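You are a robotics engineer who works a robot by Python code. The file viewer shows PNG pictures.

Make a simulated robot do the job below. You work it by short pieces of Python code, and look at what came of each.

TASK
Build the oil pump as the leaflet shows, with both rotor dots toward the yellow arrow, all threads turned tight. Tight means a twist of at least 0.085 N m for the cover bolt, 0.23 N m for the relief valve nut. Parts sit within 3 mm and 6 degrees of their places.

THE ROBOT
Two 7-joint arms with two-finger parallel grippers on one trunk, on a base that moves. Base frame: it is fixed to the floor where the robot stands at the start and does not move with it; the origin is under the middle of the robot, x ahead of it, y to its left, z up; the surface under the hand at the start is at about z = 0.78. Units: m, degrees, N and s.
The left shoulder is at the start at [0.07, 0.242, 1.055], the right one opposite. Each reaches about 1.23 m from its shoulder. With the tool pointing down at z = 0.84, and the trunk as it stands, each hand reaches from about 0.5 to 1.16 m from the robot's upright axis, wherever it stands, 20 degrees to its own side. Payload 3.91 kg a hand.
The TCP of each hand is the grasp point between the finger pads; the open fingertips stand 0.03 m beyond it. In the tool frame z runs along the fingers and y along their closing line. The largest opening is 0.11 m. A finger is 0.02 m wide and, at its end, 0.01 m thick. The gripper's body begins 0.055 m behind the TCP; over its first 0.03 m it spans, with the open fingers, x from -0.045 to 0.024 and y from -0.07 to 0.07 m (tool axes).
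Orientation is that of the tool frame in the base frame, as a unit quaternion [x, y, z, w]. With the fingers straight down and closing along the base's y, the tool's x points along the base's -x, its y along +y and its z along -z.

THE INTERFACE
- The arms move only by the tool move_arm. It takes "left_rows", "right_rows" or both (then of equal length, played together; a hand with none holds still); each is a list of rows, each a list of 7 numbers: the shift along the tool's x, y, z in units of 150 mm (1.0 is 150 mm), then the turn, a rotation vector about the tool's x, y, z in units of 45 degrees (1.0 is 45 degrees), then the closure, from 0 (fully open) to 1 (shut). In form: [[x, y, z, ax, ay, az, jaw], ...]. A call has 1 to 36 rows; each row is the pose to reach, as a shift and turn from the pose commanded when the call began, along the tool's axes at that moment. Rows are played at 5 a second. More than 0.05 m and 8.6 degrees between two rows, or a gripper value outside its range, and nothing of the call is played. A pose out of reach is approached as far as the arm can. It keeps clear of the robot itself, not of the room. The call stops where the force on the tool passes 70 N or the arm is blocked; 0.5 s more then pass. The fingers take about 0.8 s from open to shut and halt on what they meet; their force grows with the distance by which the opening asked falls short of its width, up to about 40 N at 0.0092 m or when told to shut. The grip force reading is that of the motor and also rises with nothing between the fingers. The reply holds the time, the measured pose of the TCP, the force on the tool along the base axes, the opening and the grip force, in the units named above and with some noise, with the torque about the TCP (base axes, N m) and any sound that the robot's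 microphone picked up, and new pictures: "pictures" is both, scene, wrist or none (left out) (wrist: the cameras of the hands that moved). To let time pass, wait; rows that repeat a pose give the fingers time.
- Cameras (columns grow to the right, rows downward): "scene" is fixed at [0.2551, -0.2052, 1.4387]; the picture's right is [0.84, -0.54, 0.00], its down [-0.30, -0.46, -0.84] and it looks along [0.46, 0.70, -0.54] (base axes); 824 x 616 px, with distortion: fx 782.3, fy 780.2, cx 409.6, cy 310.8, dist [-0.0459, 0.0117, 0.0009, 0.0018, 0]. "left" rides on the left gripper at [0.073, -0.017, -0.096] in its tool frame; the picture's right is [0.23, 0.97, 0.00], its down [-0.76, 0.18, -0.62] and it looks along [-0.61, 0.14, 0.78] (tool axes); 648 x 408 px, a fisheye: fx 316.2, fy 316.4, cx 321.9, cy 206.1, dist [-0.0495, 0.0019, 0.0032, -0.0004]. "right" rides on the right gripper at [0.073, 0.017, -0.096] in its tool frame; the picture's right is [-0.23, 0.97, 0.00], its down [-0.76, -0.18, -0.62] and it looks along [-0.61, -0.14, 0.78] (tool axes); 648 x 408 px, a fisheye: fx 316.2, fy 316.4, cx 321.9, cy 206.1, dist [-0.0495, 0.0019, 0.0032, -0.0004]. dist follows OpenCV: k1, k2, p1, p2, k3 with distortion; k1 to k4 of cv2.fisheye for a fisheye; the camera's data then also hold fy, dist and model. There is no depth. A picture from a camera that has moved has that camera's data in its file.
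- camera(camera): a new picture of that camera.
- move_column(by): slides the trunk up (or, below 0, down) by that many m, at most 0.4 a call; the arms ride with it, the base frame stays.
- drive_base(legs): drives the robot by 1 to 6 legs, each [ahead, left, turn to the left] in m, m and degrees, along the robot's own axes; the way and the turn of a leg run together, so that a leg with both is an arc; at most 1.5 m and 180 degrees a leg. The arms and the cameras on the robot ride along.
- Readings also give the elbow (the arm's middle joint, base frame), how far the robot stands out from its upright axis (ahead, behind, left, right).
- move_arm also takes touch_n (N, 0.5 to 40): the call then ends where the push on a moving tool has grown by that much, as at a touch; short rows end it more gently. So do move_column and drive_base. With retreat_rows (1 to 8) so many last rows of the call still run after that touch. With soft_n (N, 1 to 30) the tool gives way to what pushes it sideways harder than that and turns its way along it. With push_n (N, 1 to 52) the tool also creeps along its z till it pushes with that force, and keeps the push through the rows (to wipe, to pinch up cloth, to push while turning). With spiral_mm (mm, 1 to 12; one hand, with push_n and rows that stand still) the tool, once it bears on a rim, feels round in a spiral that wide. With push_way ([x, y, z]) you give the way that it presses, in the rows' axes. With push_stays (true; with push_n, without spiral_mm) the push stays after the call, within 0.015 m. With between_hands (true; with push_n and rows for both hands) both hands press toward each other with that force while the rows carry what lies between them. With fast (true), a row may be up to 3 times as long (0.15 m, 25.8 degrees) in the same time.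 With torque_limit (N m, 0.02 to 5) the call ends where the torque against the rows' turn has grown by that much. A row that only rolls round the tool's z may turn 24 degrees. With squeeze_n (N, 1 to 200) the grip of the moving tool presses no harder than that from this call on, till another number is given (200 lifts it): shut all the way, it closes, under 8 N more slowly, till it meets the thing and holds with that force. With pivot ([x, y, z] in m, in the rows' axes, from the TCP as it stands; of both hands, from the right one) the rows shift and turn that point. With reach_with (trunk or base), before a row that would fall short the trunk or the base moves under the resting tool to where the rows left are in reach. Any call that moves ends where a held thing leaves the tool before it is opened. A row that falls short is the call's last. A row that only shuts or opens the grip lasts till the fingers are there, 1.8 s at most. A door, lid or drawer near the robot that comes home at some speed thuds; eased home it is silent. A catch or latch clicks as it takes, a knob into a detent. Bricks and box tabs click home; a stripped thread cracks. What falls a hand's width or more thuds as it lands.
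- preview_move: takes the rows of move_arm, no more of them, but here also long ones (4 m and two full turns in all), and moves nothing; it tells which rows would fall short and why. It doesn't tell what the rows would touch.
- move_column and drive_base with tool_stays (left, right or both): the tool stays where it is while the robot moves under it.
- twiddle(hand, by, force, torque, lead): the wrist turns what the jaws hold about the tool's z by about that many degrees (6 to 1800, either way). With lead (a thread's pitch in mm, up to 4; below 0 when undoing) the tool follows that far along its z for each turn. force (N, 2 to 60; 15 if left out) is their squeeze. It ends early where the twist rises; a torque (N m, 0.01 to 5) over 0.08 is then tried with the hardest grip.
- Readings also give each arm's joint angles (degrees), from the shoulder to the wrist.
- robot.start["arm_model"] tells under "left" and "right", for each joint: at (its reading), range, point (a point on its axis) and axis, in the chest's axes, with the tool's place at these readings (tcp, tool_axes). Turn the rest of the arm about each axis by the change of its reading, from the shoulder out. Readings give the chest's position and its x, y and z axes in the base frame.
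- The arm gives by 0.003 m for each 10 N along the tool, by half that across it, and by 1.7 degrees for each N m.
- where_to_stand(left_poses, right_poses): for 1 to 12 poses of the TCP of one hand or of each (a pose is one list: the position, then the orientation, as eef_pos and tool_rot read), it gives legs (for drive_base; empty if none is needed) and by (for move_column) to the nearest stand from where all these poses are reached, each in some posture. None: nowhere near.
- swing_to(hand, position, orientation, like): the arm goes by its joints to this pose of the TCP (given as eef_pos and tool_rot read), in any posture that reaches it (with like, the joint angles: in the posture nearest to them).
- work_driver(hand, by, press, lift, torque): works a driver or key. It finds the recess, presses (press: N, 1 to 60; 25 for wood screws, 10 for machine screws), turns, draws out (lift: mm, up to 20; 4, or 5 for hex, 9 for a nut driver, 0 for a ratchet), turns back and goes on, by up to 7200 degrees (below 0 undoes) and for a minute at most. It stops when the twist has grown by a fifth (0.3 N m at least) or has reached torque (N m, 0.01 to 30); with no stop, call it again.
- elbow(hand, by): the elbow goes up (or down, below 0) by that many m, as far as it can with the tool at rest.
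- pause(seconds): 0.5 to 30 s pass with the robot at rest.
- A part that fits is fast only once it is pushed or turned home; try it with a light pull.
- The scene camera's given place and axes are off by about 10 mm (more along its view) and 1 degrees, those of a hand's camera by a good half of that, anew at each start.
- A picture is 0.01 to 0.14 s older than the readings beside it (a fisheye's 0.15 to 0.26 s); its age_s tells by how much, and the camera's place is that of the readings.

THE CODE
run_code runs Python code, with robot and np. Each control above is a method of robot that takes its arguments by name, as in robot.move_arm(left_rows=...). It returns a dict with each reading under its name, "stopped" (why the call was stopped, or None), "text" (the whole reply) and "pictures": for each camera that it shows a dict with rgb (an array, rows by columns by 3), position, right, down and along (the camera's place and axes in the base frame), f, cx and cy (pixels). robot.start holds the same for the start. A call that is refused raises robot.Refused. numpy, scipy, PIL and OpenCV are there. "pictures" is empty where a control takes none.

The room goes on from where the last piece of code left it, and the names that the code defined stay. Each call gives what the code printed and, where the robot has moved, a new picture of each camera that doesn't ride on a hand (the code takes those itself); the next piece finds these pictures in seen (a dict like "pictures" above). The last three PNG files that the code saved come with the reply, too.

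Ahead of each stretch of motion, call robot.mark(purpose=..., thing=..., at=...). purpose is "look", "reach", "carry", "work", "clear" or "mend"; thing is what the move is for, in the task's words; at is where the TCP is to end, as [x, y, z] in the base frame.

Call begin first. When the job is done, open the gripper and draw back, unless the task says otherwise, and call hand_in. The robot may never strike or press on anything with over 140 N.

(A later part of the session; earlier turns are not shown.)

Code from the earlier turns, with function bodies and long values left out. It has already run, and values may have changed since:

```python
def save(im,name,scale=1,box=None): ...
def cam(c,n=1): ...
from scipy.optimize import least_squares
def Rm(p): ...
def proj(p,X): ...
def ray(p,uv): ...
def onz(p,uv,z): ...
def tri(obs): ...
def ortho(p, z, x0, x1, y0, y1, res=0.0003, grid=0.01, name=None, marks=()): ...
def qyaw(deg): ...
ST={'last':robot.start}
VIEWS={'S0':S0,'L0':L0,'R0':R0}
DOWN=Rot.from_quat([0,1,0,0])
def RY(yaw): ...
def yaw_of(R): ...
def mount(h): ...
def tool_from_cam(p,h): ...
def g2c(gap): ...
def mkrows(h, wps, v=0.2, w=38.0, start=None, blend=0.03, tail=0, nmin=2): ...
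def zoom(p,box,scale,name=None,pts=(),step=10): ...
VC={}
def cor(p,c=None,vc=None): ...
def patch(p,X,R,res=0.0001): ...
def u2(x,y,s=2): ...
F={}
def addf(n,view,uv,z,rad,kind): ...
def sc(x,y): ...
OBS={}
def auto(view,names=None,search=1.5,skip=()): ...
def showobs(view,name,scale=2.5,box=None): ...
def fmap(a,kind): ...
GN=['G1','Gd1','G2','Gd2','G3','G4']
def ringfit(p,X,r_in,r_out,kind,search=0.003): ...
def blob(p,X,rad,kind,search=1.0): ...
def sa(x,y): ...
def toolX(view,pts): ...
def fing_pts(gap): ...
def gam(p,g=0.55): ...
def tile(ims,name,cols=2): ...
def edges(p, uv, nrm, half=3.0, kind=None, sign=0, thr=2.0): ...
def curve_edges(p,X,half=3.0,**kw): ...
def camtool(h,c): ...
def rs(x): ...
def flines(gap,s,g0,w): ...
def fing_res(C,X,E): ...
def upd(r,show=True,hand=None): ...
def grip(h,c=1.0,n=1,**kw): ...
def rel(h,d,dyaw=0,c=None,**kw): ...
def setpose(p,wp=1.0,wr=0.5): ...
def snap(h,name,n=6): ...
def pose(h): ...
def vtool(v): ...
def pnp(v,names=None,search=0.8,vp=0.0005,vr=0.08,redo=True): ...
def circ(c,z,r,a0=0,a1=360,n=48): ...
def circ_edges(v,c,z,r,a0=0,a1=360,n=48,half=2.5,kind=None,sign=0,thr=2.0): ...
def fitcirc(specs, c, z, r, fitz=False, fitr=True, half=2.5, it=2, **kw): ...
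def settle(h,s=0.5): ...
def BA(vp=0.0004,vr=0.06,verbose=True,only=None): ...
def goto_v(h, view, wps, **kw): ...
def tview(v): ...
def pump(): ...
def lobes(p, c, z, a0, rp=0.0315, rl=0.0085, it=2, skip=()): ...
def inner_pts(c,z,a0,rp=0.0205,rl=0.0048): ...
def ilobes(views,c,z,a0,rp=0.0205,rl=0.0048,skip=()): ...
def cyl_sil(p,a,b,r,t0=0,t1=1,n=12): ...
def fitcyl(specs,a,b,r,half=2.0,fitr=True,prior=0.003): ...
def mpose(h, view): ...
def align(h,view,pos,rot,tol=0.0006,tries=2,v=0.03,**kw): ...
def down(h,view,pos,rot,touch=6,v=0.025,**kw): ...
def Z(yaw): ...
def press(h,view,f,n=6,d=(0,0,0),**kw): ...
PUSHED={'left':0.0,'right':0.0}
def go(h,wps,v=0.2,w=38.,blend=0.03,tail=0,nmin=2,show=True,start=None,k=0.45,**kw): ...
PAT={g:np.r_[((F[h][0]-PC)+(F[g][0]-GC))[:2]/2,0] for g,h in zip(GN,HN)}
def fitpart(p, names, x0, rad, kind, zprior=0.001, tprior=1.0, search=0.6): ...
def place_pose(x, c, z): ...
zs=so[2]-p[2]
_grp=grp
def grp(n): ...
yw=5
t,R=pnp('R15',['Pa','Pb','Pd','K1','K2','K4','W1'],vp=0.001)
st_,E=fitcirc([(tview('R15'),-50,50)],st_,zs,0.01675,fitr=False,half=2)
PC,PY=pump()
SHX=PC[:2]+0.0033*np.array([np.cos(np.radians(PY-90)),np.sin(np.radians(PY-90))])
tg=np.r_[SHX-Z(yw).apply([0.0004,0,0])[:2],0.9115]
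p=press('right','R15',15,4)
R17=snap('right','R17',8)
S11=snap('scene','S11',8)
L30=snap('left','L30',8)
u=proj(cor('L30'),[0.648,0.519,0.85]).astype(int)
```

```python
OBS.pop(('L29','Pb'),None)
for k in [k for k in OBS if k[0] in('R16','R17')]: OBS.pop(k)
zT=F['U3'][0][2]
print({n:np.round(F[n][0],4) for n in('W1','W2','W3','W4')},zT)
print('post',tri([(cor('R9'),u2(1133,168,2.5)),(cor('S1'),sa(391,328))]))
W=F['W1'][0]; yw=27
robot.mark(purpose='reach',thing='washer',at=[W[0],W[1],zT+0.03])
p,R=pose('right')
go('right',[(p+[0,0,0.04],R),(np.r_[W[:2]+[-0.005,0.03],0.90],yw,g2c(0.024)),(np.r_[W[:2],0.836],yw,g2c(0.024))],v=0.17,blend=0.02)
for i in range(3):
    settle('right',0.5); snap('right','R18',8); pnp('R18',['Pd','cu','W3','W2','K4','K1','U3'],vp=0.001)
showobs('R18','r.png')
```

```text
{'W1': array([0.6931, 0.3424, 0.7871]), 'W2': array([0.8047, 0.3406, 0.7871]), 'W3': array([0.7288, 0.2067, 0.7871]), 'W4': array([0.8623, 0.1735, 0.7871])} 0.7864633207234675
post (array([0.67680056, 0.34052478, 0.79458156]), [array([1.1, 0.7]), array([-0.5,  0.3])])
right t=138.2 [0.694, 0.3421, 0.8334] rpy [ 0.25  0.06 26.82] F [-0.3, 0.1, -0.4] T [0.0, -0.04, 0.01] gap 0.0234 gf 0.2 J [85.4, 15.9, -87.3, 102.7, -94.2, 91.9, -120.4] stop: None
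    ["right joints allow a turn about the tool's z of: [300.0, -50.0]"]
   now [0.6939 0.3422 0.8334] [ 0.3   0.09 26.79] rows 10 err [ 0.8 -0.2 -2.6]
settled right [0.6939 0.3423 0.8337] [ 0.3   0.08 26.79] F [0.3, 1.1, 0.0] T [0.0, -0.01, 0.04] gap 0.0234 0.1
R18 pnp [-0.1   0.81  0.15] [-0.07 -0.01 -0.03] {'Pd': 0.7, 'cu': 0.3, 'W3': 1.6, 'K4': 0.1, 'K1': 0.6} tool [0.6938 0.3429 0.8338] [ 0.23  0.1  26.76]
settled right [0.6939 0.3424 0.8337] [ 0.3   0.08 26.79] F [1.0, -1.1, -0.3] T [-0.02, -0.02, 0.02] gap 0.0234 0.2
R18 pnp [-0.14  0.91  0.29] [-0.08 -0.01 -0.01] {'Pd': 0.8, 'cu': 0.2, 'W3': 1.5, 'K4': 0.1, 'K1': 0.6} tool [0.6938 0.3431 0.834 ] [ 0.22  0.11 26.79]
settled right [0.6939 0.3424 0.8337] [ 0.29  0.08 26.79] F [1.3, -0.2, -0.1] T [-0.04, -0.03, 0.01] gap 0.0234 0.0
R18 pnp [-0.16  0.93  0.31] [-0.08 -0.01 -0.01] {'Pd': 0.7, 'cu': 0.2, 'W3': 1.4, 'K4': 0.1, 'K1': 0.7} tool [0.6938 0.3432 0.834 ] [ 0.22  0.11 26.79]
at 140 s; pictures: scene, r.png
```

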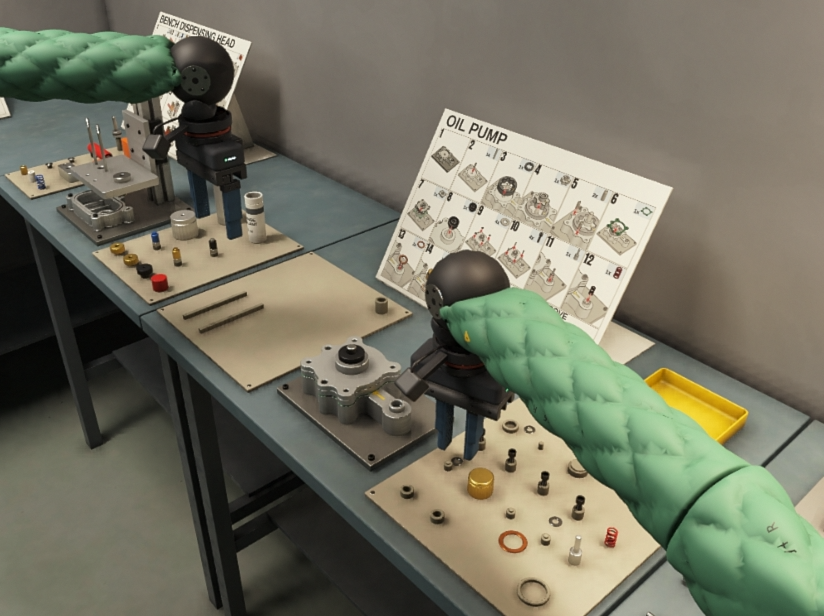

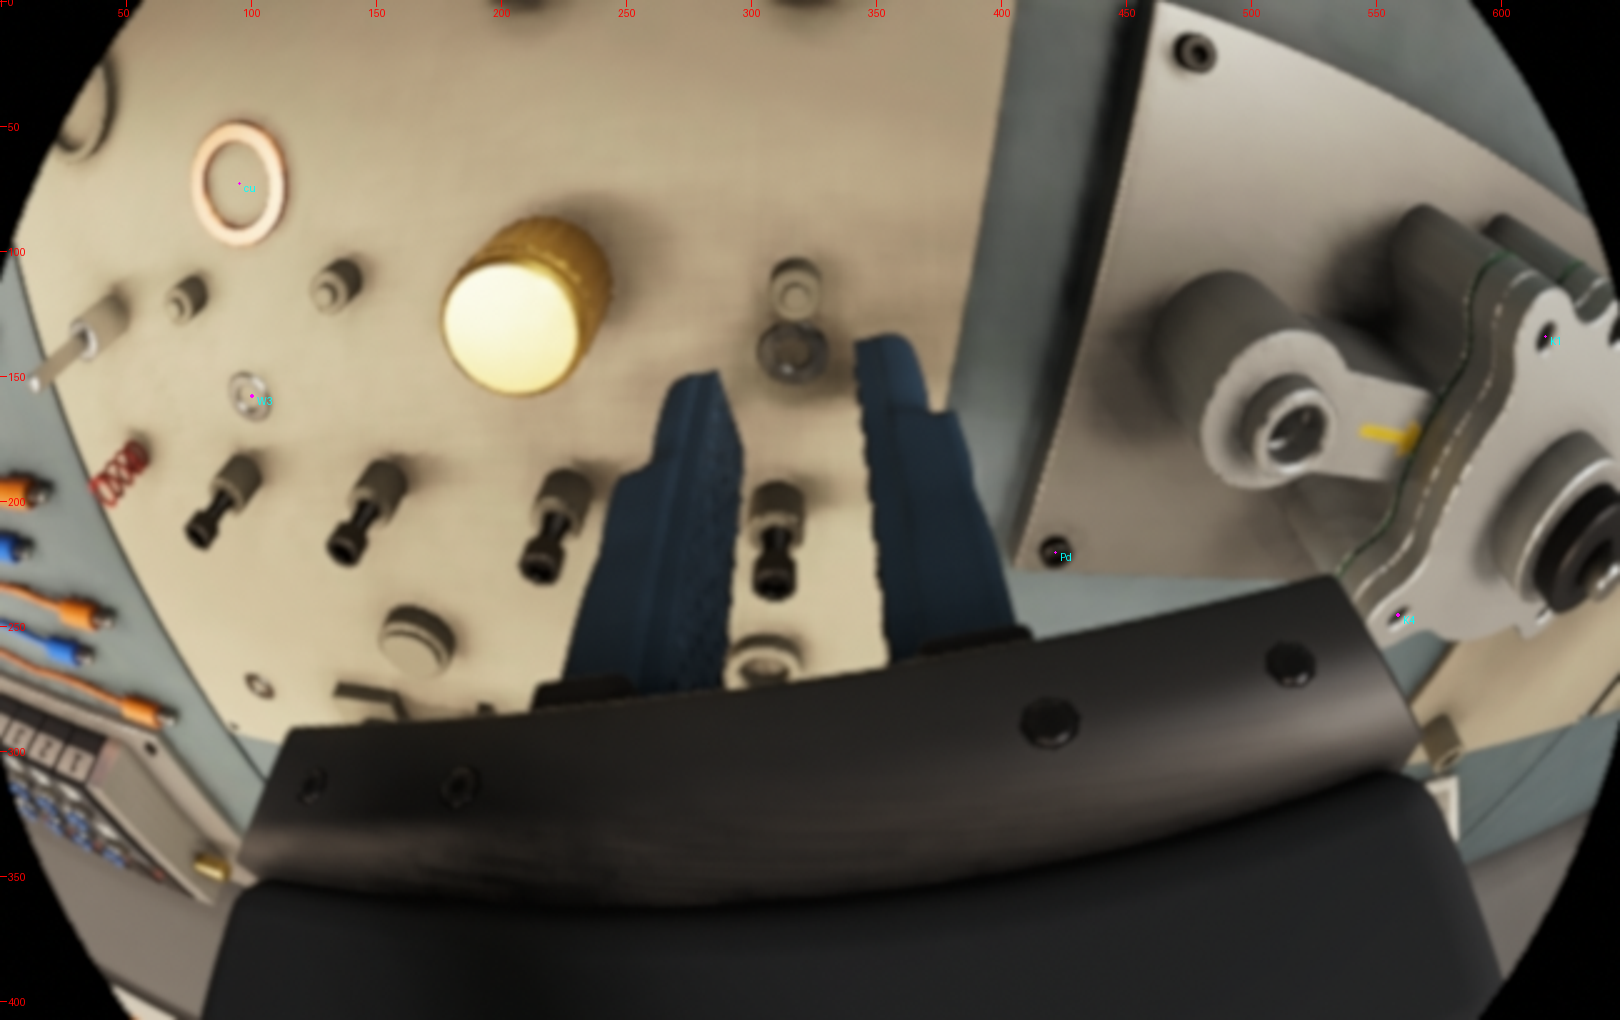

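```python
OBS.pop(('R18','W3'),None)
zW=zT+0.0015
w,E=fitcirc([('R18',-110,160)],onz(cor('R18'),(317.2,140.6),zW),zW,0.0075,half=2.5)
zoom(gam(VIEWS['R18'],0.7),(290,95,345,165),12,'a.png',proj(cor('R18'),circ(w,zW,w[3],n=24)))
robot.mark(purpose='reach',thing='washer',at=[w[0],w[1],zT+0.03])
p=down('right','R18',np.r_[w[:2],zT+0.027],yw,touch=3,v=0.025); print('tips above tray',p[2]-0.03-zT)
R19=snap('right','R19',6)
zoom(gam(R19,0.7),(280,110,355,190),10,'b.png');
```

```text
circle [0.6924  0.34203 0.78796 0.00748] n 45 mad mm 0.109
down to [0.6927 0.3436 0.8166] [ 0.19  0.01 27.26] F [1.7, 1.3, 3.1] T [0.02, -0.19, 0.04] gap 0.0234 | stopped in row 7 (right hand): the force on the tool changed by as much as  []
tips above tray 0.00011733383717094092
at 142 s; pictures: scene, a.png, b.png
```

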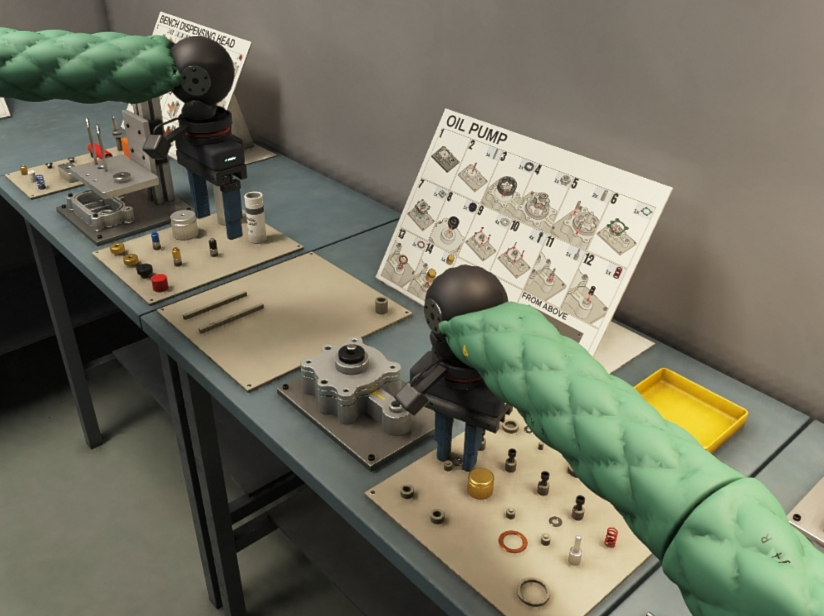

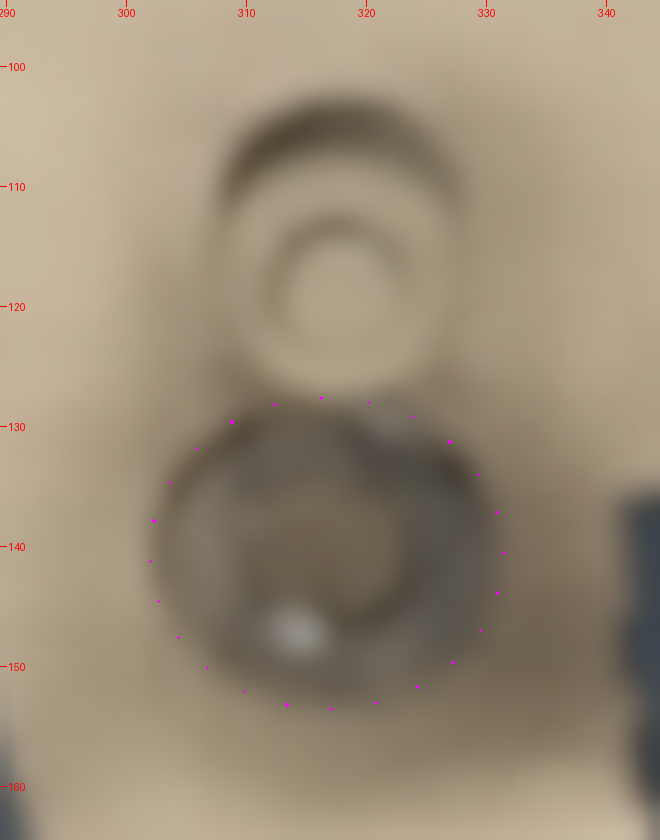

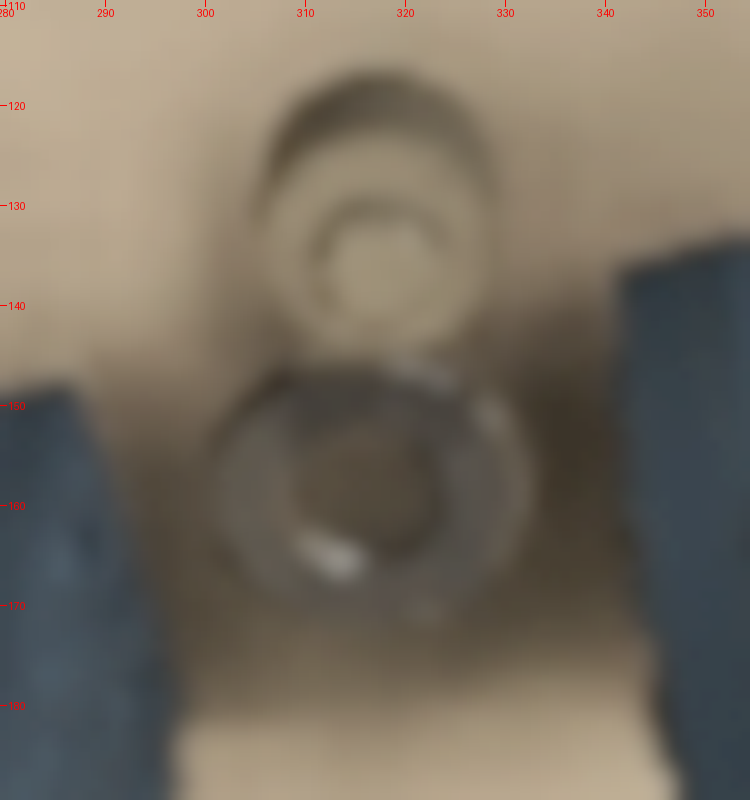

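```python
grip('right',1.0,squeeze_n=12)
R20=snap('right','R20',6)
zoom(gam(R20,0.7),(280,110,355,190),10,'b.png');
```

```text
right t=142.7 [0.6932, 0.3427, 0.8161] rpy [ 0.14  0.08 26.82] F [0.0, 0.6, 0.4] T [0.0, -0.01, -0.01] gap 0.0136 gf 7.9 J [84.6, 15.8, -88.2, 102.7, -95.4, 91.2, -120.4] stop: None
    ["right joints allow a turn about the tool's z of: [300.0, -50.0]"]
at 143 s; pictures: scene, b.png
```

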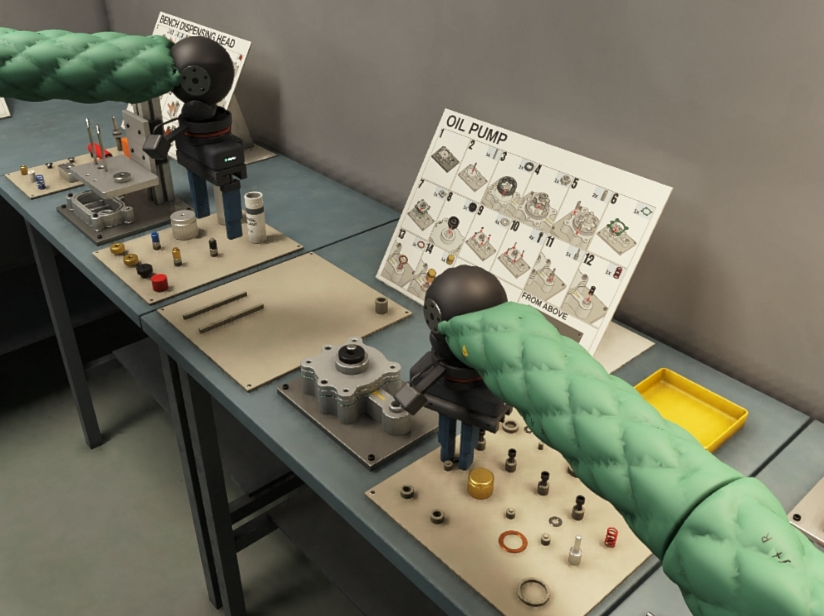

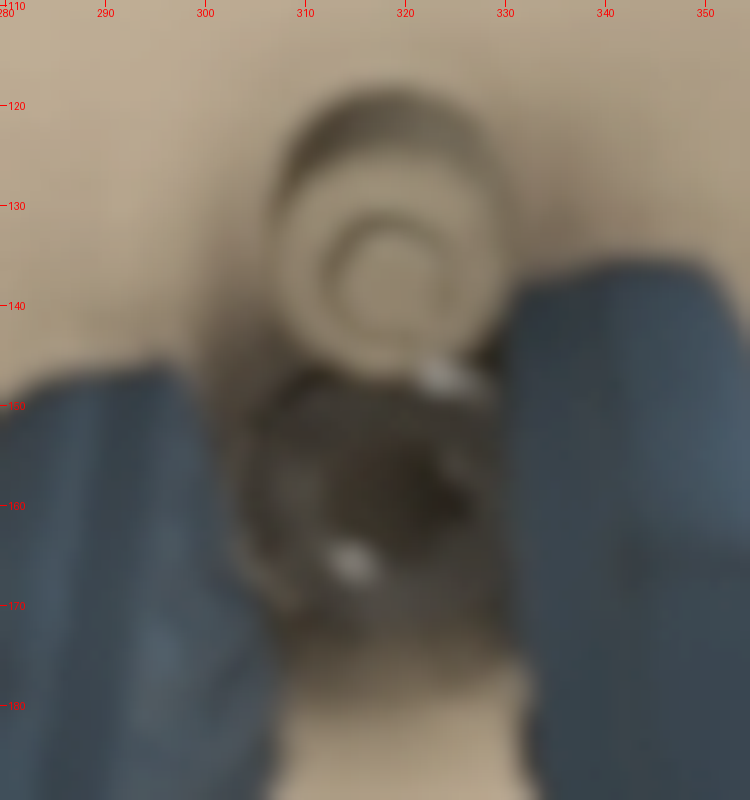

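```python
zK=F['K1'][0][2]
K=F['K4'][0]; tg=np.r_[K[:2],zK+0.036]
robot.mark(purpose='carry',thing='washer',at=[K[0],K[1],zK+0.03])
p,R=pose('right')
go('right',[(p+[0,0,0.07],R),(tg+[0,-0.01,0.02],yw),(tg,yw)],v=0.14,blend=0.02)
settle('right',0.5)
R21=snap('right','R21',8); t,R=pnp('R21',['Pa','Pb','Pd','K1','Kd1','K2','Kd2','K3'],vp=0.001)
zoom(gam(R21,0.7),(280,110,355,190),10,'b.png',proj(cor('R21'),circ(K,zK,0.0036,n=16))); showobs('R21','r.png')
```

```text
right t=145.0 [0.6922, 0.4876, 0.8736] rpy [ 0.14  0.08 26.82] F [-0.1, -0.2, -0.3] T [0.0, 0.01, -0.01] gap 0.0137 gf 8.5 J [88.3, 0.6, -86.2, 89.1, -92.1, 93.5, -118.7] stop: None
    ["right joints allow a turn about the tool's z of: [290.0, -50.0]"]
   now [0.692  0.4876 0.8736] [ 0.05  0.1  26.9 ] rows 10 err [ 0.2 -0.5  1.3]
settled right [0.6918 0.4879 0.8735] [ 0.06  0.09 26.91] F [-0.2, 0.3, 0.1] T [0.0, 0.0, 0.0] gap 0.0137 8.1
R21 pnp [ 0.36  0.27 -0.45] [ 0.02 -0.01  0.02] {'Pd': 0.1, 'K2': 0.2, 'Kd2': 0.4, 'K3': 0.3} tool [0.6922 0.4882 0.8731] [ 0.07  0.06 26.93]
at 146 s; pictures: scene, b.png, r.png
```

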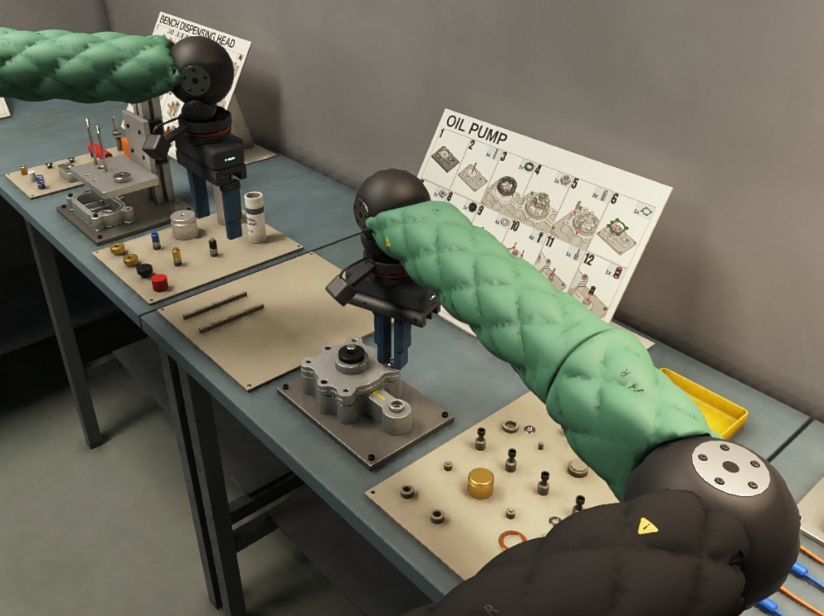

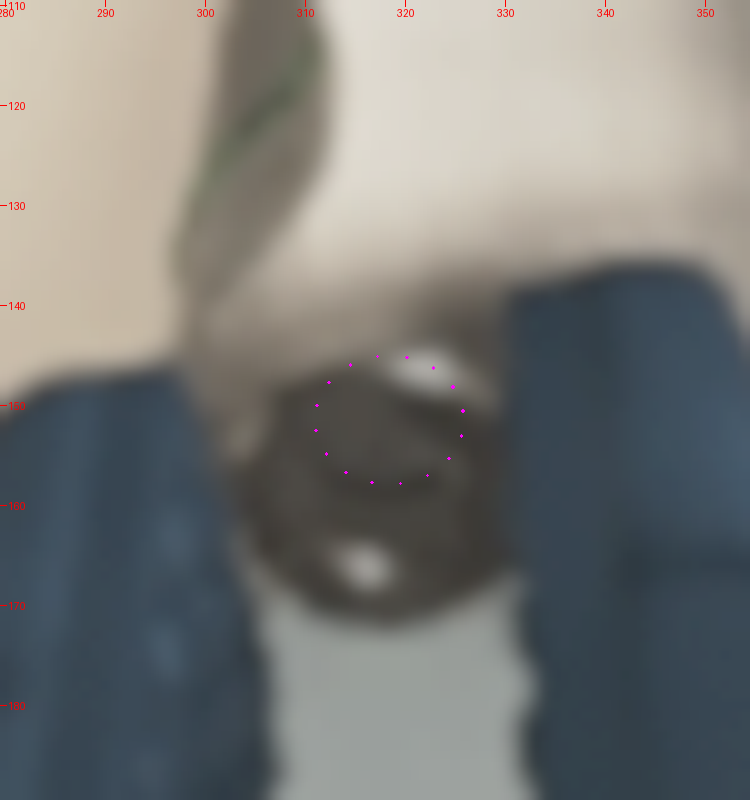

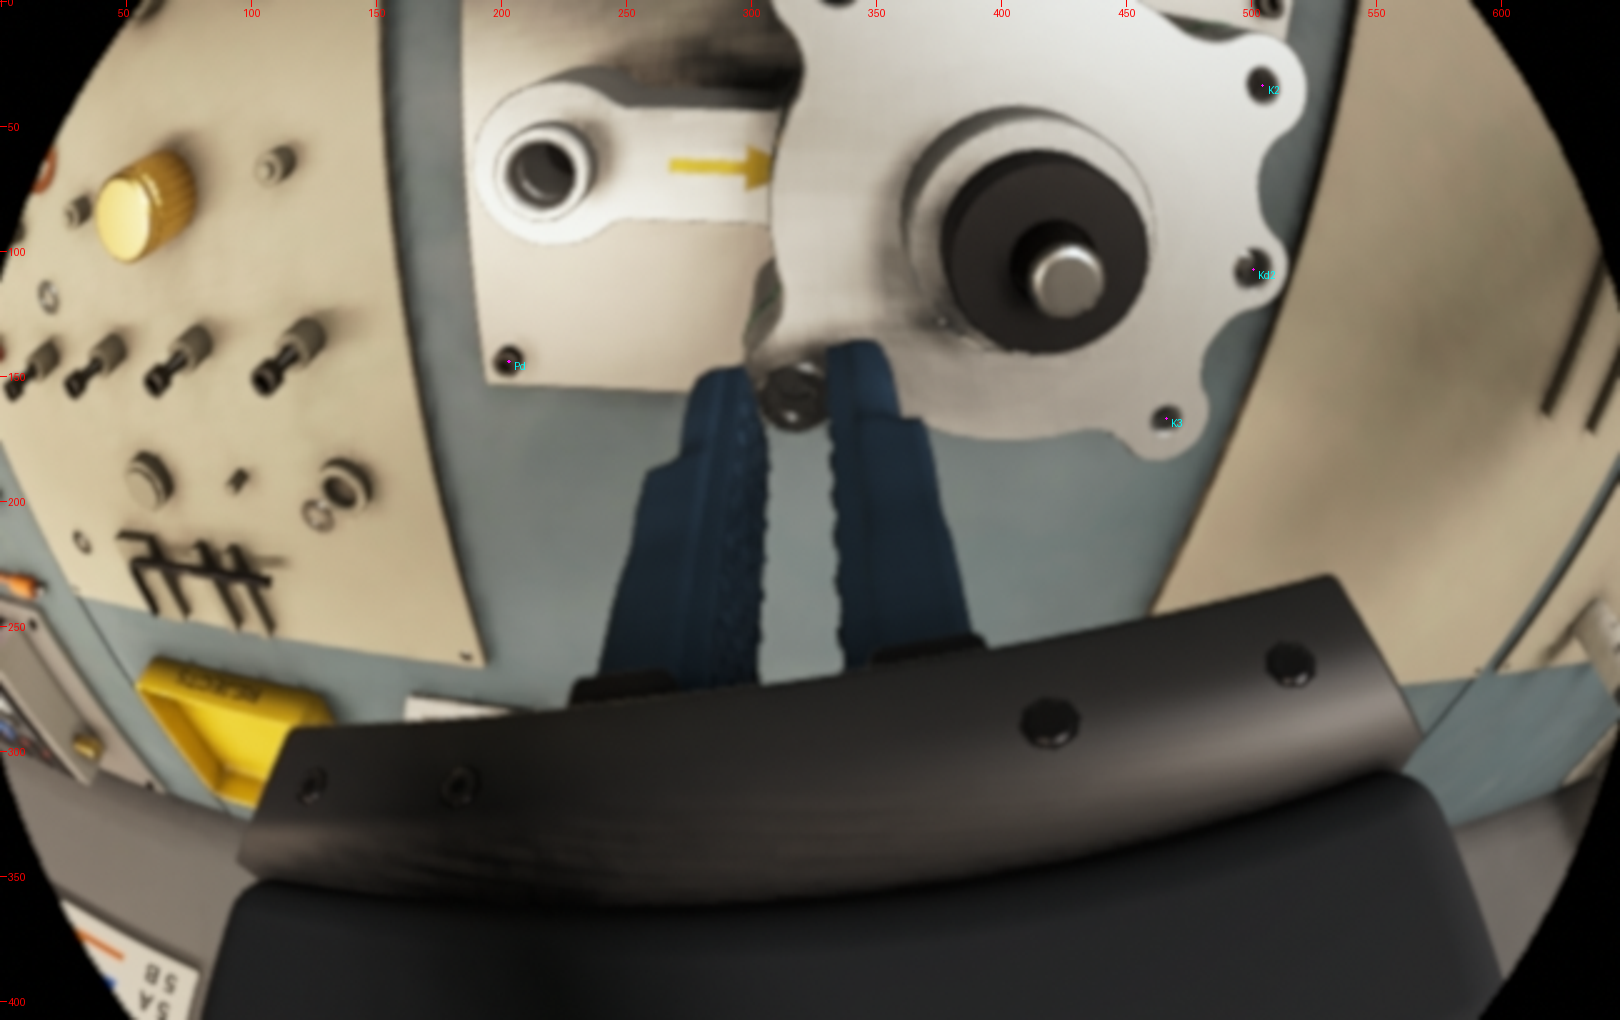

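```python
def held_ring(v,r=0.0074,z=-0.0285,c=(0,0),arc=(-50,50)):
    tv=tview(v); x=np.array([c[0],0.0])
    for k in range(3):
        e=circ_edges(tv,x,z,r,arc[0],arc[1],14,4 if k==0 else 1.5,kind='bright',sign=0)
        P=np.atleast_2d(onz(tv,e,z))[:,:2]
        s=least_squares(lambda y:np.r_[(np.linalg.norm(P-y,axis=1)-r)/0.00015,y[1]/0.0002],x,loss='soft_l1',x_scale=0.001); x=s.x
    print('held ring',np.round(x*1e3,2),'n',len(P),'mad %.2f'%(np.median(np.abs(s.fun))*0.15)); return np.r_[x,z]
wo=held_ring('R21')
tg=np.r_[K[:2]-Z(yw).apply(wo)[:2],zK+0.0275]; print(tg)
robot.mark(purpose='carry',thing='washer',at=[tg[0],tg[1],zK+0.03])
p=down('right','R21',tg,yw,touch=2.5,v=0.015); print('tips above cover',p[2]-0.03-zK)
R22=snap('right','R22',8); t,R=pnp('R22',['Pa','Pb','Pd','K1','Kd1','K2','Kd2','K3'],vp=0.001)
wo2=held_ring('R22',c=wo); print('washer off hole mm',np.round((t+(R*DOWN.inv()).apply(wo2)-K)*1e3,2))
zoom(gam(R22,0.55),(280,110,355,190),10,'b.png',np.r_[proj(cor('R22'),circ(K,zK+0.0015,0.0074,n=24)),proj(cor('R22'),circ(K,zK+0.0015,0.0036,n=12))]);
```

```text
held ring [-1.13 -0.15] n 13 mad 0.10
[0.69275322 0.4887905  0.86386359]
down to [0.6927 0.4868 0.8666] [ 0.08  0.09 26.92] F [-0.2, 0.5, -0.2] T [0.04, -0.01, -0.01] gap 0.0137 | stopped in row 5 (right hand): the force on the tool changed by as much as  []
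tips above cover 0.0001906193822460711
R22 pnp [ 0.43  1.24 -0.23] [ 0.05 -0.    0.01] {'Pd': 0.2, 'K2': 0.1, 'Kd2': 0.4, 'K3': 0.4} tool [0.6927 0.4878 0.8668] [ 0.11  0.09 26.91]
held ring [ 1.68 -0.29] n 14 mad 0.11
washer off hole mm [2.48 0.19 1.9 ]
at 147 s; pictures: scene, b.png
```

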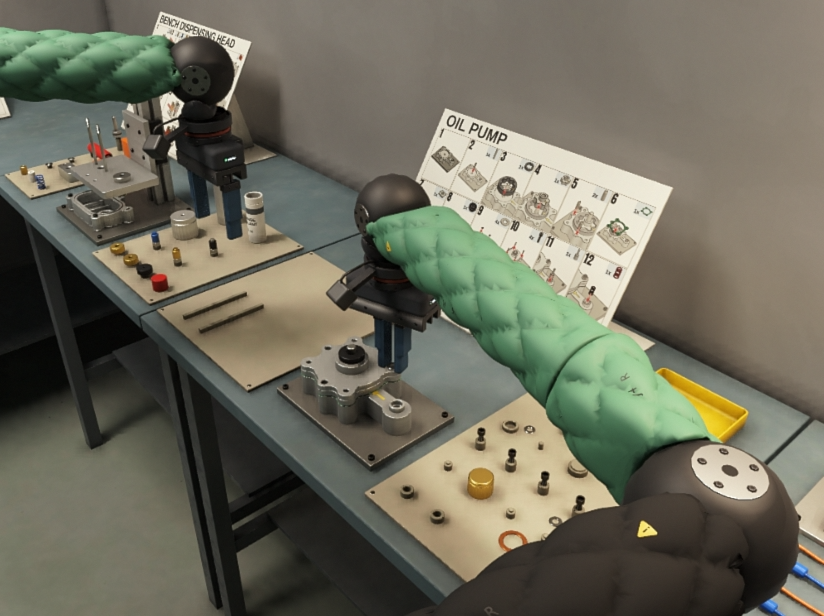

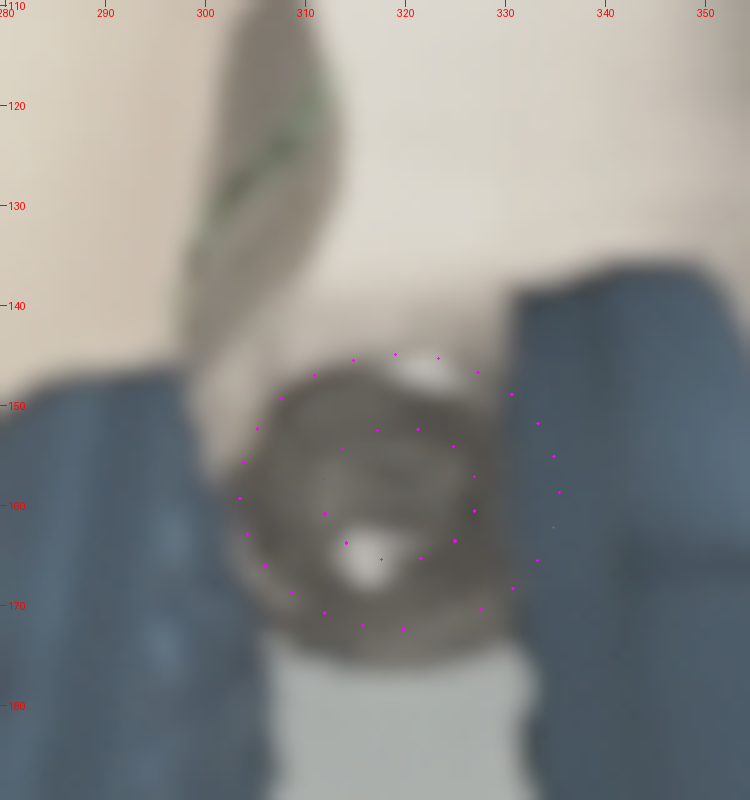

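```python
robot.mark(purpose='clear',thing='washer',at=[0.6927,0.4875,0.885])
grip('right',g2c(0.024))
R23=snap('right','R23',8); t,R=pnp('R23',['Pa','Pb','Pd','K1','Kd1','K2','Kd2','K3'],vp=0.001); S12=snap('scene','S12',6)
zoom(gam(R23,0.55),(280,110,355,190),10,'b.png',np.r_[proj(cor('R23'),circ(K,zK+0.0015,0.0074,n=24)),proj(cor('R23'),circ(K,zK+0.0015,0.0036,n=12))]);
```

```text
right t=148.0 [0.6923, 0.4873, 0.8671] rpy [ 0.05  0.22 26.82] F [-0.3, -0.1, 1.2] T [0.03, -0.02, 0.02] gap 0.0233 gf 0.0 J [88.0, 0.6, -86.5, 89.1, -92.4, 93.2, -118.8] stop: None
    ["right joints allow a turn about the tool's z of: [290.0, -50.0]"]
R23 pnp [-0.02  0.46 -0.4 ] [ 0.03 -0.    0.01] {'Pd': 0.1, 'K2': 0.2, 'Kd2': 0.4, 'K3': 0.4} tool [0.6921 0.4877 0.8668] [ 0.05  0.2  26.92]
at 148 s; pictures: scene, b.png
```

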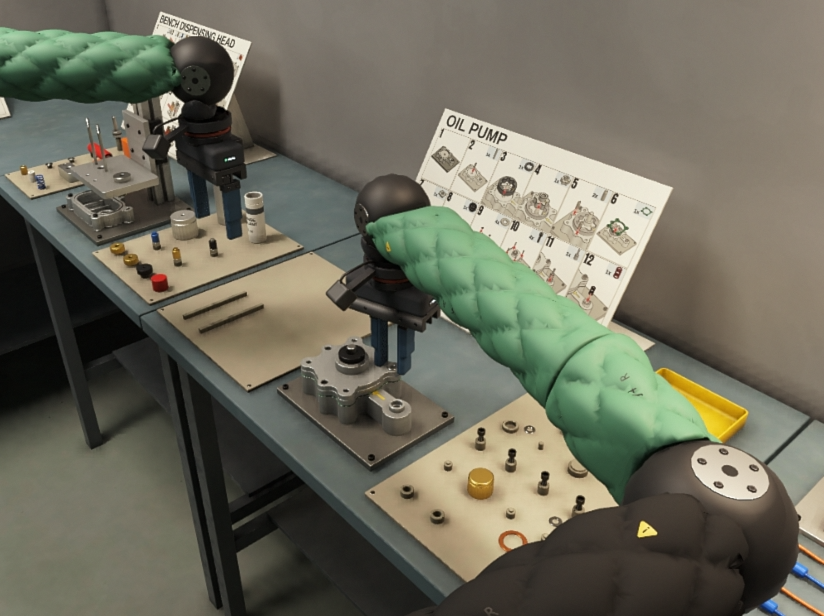

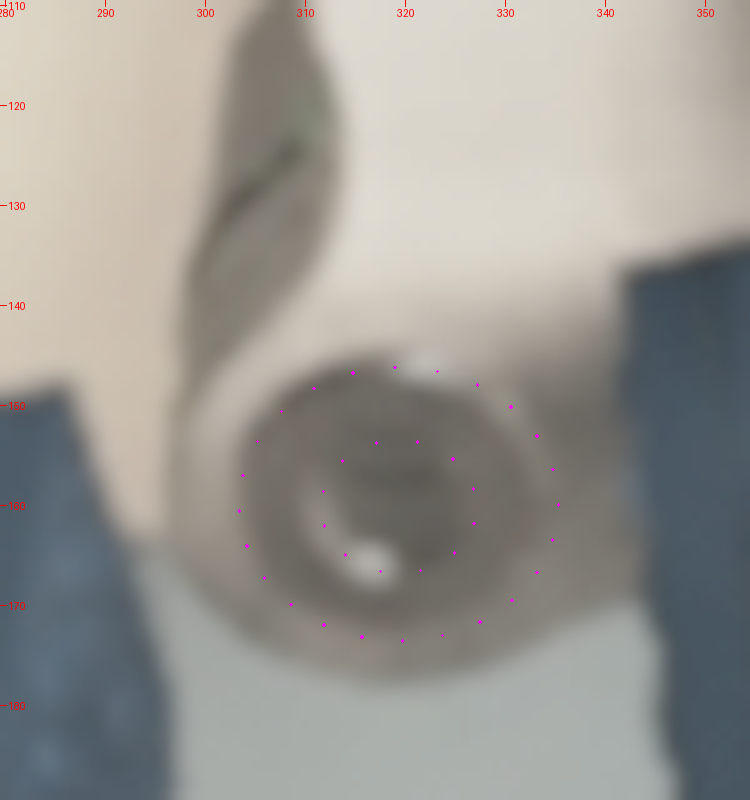

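```python
NV=[30]
def nsnap(h,n=8):
    NV[0]+=1; name=('R' if h=='right' else 'L')+str(NV[0]); snap(h,name,n); return name
def hover_washer(W,yw,via=(0,0)):
    robot.mark(purpose='reach',thing='washer',at=[W[0],W[1],zT+0.03])
    p,R=pose('right'); d=p[:2]-W[:2]; d/=np.linalg.norm(d)
    go('right',[(np.r_[p[:2],0.905],R),(np.r_[W[:2]+0.012*d,0.897],yw,g2c(0.024)),(np.r_[W[:2],0.837],yw,g2c(0.024))],v=0.18,blend=0.02,show=False)
    settle('right',0.5); v=nsnap('right'); VC[v]=np.zeros(6)
    p=cor(v); uv=ringfit(p,np.r_[W[:2],zW],0.0036,0.0074,'diff',0.003); c=onz(p,uv,zW) if uv is not None else W
    w,E=fitcirc([(v,0,360)],c,zW,0.0074,half=2.0); print('from map',np.round((w[:2]-W[:2])*1e3,1))
    return v,w
def pinch(v,w,yw,r=0.0074):
    p=down('right',v,np.r_[w[:2],zT+0.0265],yw,touch=3,v=0.025); h=p[2]-0.03-zT; print('tips above tray %.4f'%h)
    if h>0.0015 or not ST['last']['stopped']: return None
    v2=nsnap('right',6); c=Z(-yw).apply(np.r_[w[:2]-p[:2],0])
    o,_=fitcirc([(tview(v2),0,360)],c,-0.0285,r,half=3.0,it=3)
    grip('right',1.0,squeeze_n=12); v3=nsnap('right',6)
    tile([zoom(gam(VIEWS[v],0.6),(280,110,355,190),7,None,proj(cor(v),circ(w,zW,w[3],n=24))),zoom(gam(VIEWS[v2],0.6),(280,110,355,190),7,None,proj(tview(v2),circ(o,o[2],o[3],n=24))),zoom(gam(VIEWS[v3],0.6),(280,110,355,190),7,None,proj(tview(v3),circ([o[0],0],o[2],o[3],n=24)))],'a.png',3)
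    return np.array([o[0],-0.0001,-0.0285])
yw=-31
v,w=hover_washer(F['W2'][0],yw)
if np.linalg.norm(w[:2]-F['W2'][0][:2])<0.0025: wo=pinch(v,w,yw)
else: save(VIEWS[v],'r.png',2.5)
```

```text
settled right [0.8058 0.3432 0.8345] [ -0.09  -0.01 -30.7 ] F [0.5, -0.5, 0.7] T [0.01, -0.03, 0.04] gap 0.0237 0.2
circle [0.80384 0.34084 0.78796 0.00713] n 54 mad mm 0.096
from map [-0.9  0.2]
down to [0.8036 0.3424 0.8163] [ -0.06  -0.   -30.68] F [0.0, 0.1, -0.4] T [-0.01, 0.0, 0.0] gap 0.0237 | stopped in row 7 (right hand): the force on the tool changed by as much as  []
tips above tray -0.0002
circle [ 0.00119 -0.00025 -0.0285   0.00702] n 60 mad mm 0.103
right t=154.4 [0.8039, 0.3424, 0.8162] rpy [  0.     0.   -30.74] F [-1.2, 0.6, 0.7] T [-0.02, 0.0, -0.01] gap 0.0135 gf 8.0 J [85.1, 13.2, -87.7, 87.5, -95.2, 90.6, -75.3] stop: None
    ["right joints allow a turn about the tool's z of: [250.0, -90.0]"]
at 154 s; pictures: scene, a.png
```

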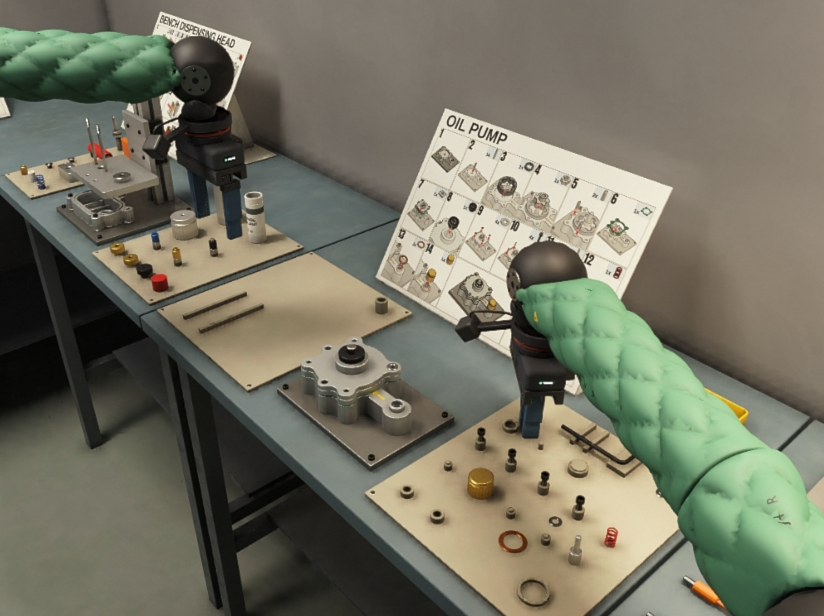

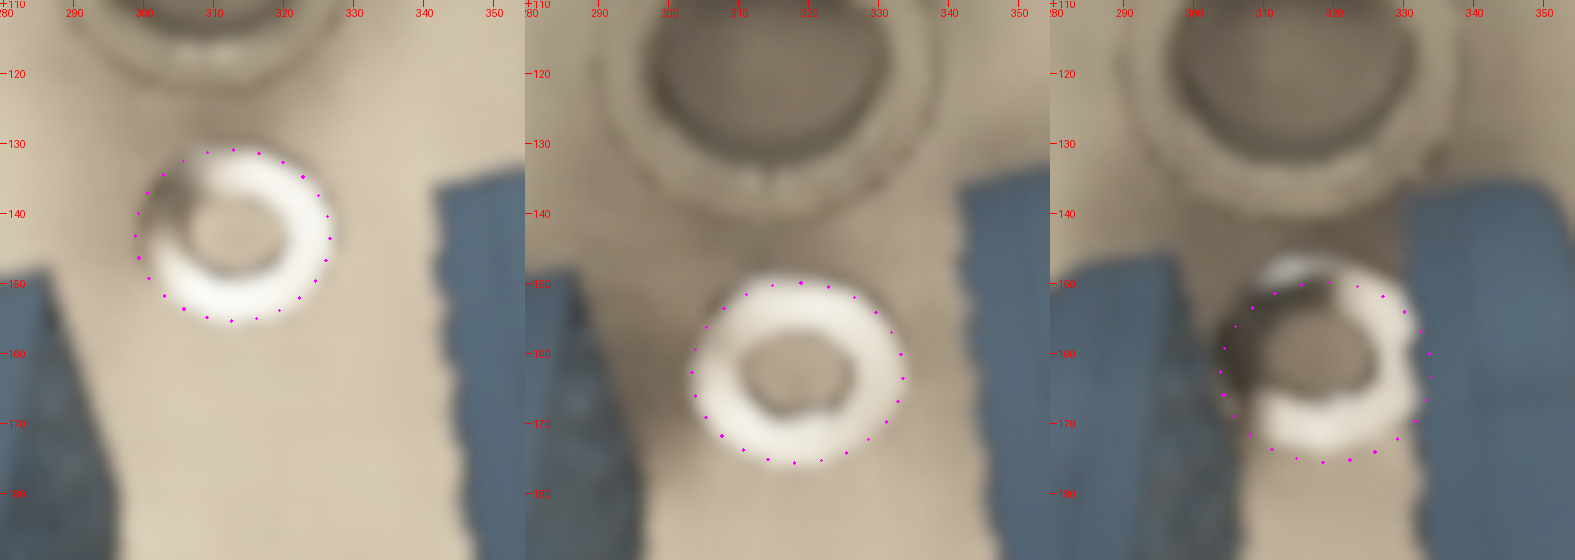

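```python
PF=['Pa','Pb','Pc','Pd','Kd1','Kd2']
def visible(v,names,margin=0.004):
    # drop features hidden by the fingers, the gripper body or the cover's boss
    p=cor(VIEWS[v],None,np.zeros(6)); t,R=tool_from_cam(VIEWS[v],VIEWS[v]['hand']); g=VIEWS[v]['gap']/2; out=[]
    for n in names:
        X=F[n][0]; rad=F[n][1] if not isinstance(F[n][1],tuple) else F[n][1][1]; m=margin+rad
        P=p['position']+np.linspace(0,0.985,160)[:,None]*(X-p['position']); T=R.inv().apply(P-t); ay=np.abs(T[:,1]); s=np.linspace(0,1,160)*m
        hit=((np.abs(T[:,0])<0.011+s)&(ay>g-s)&(ay<g+np.where(T[:,2]>0.005,0.011,0.024)+s)&(T[:,2]<0.03+s)&(T[:,2]>-0.06)).any()
        hit|=((T[:,0]<0.026+s)&(T[:,0]>-0.05)&(ay<0.075)&(T[:,2]<-0.052+s)&(T[:,2]>-0.09)).any()
        if n[0] in 'PK':
            d=np.linalg.norm(P[:,:2]-SHX,axis=1); hit|=((d<0.022+s)&(P[:,2]<0.858)).any()|((d<0.006+s)&(P[:,2]<0.867)).any()
        if n[0]=='P':
            d=np.linalg.norm(P[:,:2]-PC[:2],axis=1); hit|=((d<0.060+0*s)&(P[:,2]<0.8365)).any()
        if not hit: out.append(n)
    return out
def carry_washer(kn,yw,wo,refs):
    K=F[kn][0]; zK=K[2]; tg=np.r_[K[:2]-Z(yw).apply(wo)[:2],zK+0.036]
    robot.mark(purpose='carry',thing='washer',at=[tg[0],tg[1],zK+0.03])
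    p,R=pose('right'); d=p[:2]-K[:2]; d/=np.linalg.norm(d)
    go('right',[(np.r_[p[:2],0.90],R),(np.r_[tg[:2]+0.006*d,0.908],yw),(tg,yw)],v=0.16,blend=0.015,show=False)
    settle('right',0.5); v=nsnap('right'); t,R=pnp(v,visible(v,refs),vp=0.001)
    wo=held_ring(v,r=0.0071,c=wo)
    zoom(gam(VIEWS[v],0.6),(280,110,355,190),8,'b.png',proj(tview(v),circ(wo,wo[2],0.0071,n=24))); showobs(v,'r.png',2)
    return v,wo
def set_washer(v,kn,yw,wo,refs,tol=0.0008):
    K=F[kn][0]; zK=K[2]; tg=np.r_[K[:2]-Z(yw).apply(wo)[:2],zK+0.027]
    p=down('right',v,tg,yw,touch=2.5,v=0.015); print('tips above cover %.4f'%(p[2]-0.03-zK))
    v2=nsnap('right'); t,R=pnp(v2,visible(v2,refs),vp=0.001); e=(t+(R*DOWN.inv()).apply(wo)-K); print('washer off hole mm',np.round(e*1e3,2))
    if np.linalg.norm(e[:2])<tol and abs(p[2]-0.03-zK)<0.0012: return release_washer(kn,refs)
    zoom(gam(VIEWS[v2],0.55),(280,110,355,190),8,'a.png',proj(cor(v2),circ(K,zK+0.0015,0.0071,n=24)))
    return v2,False
def release_washer(kn,refs):
    K=F[kn][0]; robot.mark(purpose='clear',thing='washer',at=[K[0],K[1],0.9])
    grip('right',g2c(0.024)); v=nsnap('right'); pnp(v,visible(v,refs),vp=0.001)
    zoom(gam(VIEWS[v],0.55),(280,110,355,190),8,'a.png',np.r_[proj(cor(v),circ(K,K[2]+0.0015,0.0071,n=24)),proj(cor(v),circ(K,K[2]+0.0015,0.0036,n=12))])
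    return v,True
wo=held_ring('R%d'%NV[0],r=0.0071,c=wo)
refs=PF+['K1','K2']
v,wo2=carry_washer('K3',yw,wo,refs)
if abs(wo2[0]-wo[0])<0.0006 and ST['last']['right_finger_gap']>0.012: v,ok=set_washer(v,'K3',yw,wo2,refs)
```

```text
held ring [ 0.   -0.03] n 14 mad 0.05
settled right [0.6781 0.5665 0.873 ] [  0.27  -0.04 -31.2 ] F [0.0, 0.7, -0.1] T [0.0, -0.02, 0.0] gap 0.0135 8.3
R34 pnp [ 1.11  0.16 -0.52] [-0.02  0.04  0.06] {'Pa': 0.4, 'Pc': 0.3, 'Kd1': 0.4, 'Kd2': 0.7, 'K1': 0.5, 'K2': 0.3} tool [0.6792 0.5667 0.8725] [  0.23  -0.01 -31.14]
held ring [-0.09  0.18] n 14 mad 0.11
down to [0.6812 0.5676 0.8669] [  0.23  -0.01 -31.14] F [-0.2, -1.0, -0.1] T [0.0, 0.0, 0.07] gap 0.0135 | stopped in row 5 (right hand): the force on the tool changed by as much as  []
tips above cover 0.0005
R35 pnp [ 0.59 -1.05 -0.48] [-0.04  0.06  0.04] {'Pa': 0.5, 'Pc': 0.4, 'Kd1': 0.7, 'Kd2': 0.7, 'K1': 0.7, 'K2': 0.4} tool [0.6806 0.5663 0.867 ] [  0.21  -0.01 -31.16]
washer off hole mm [ 1.17 -0.62  2.09]
at 160 s; pictures: scene, b.png, r.png, a.png
```

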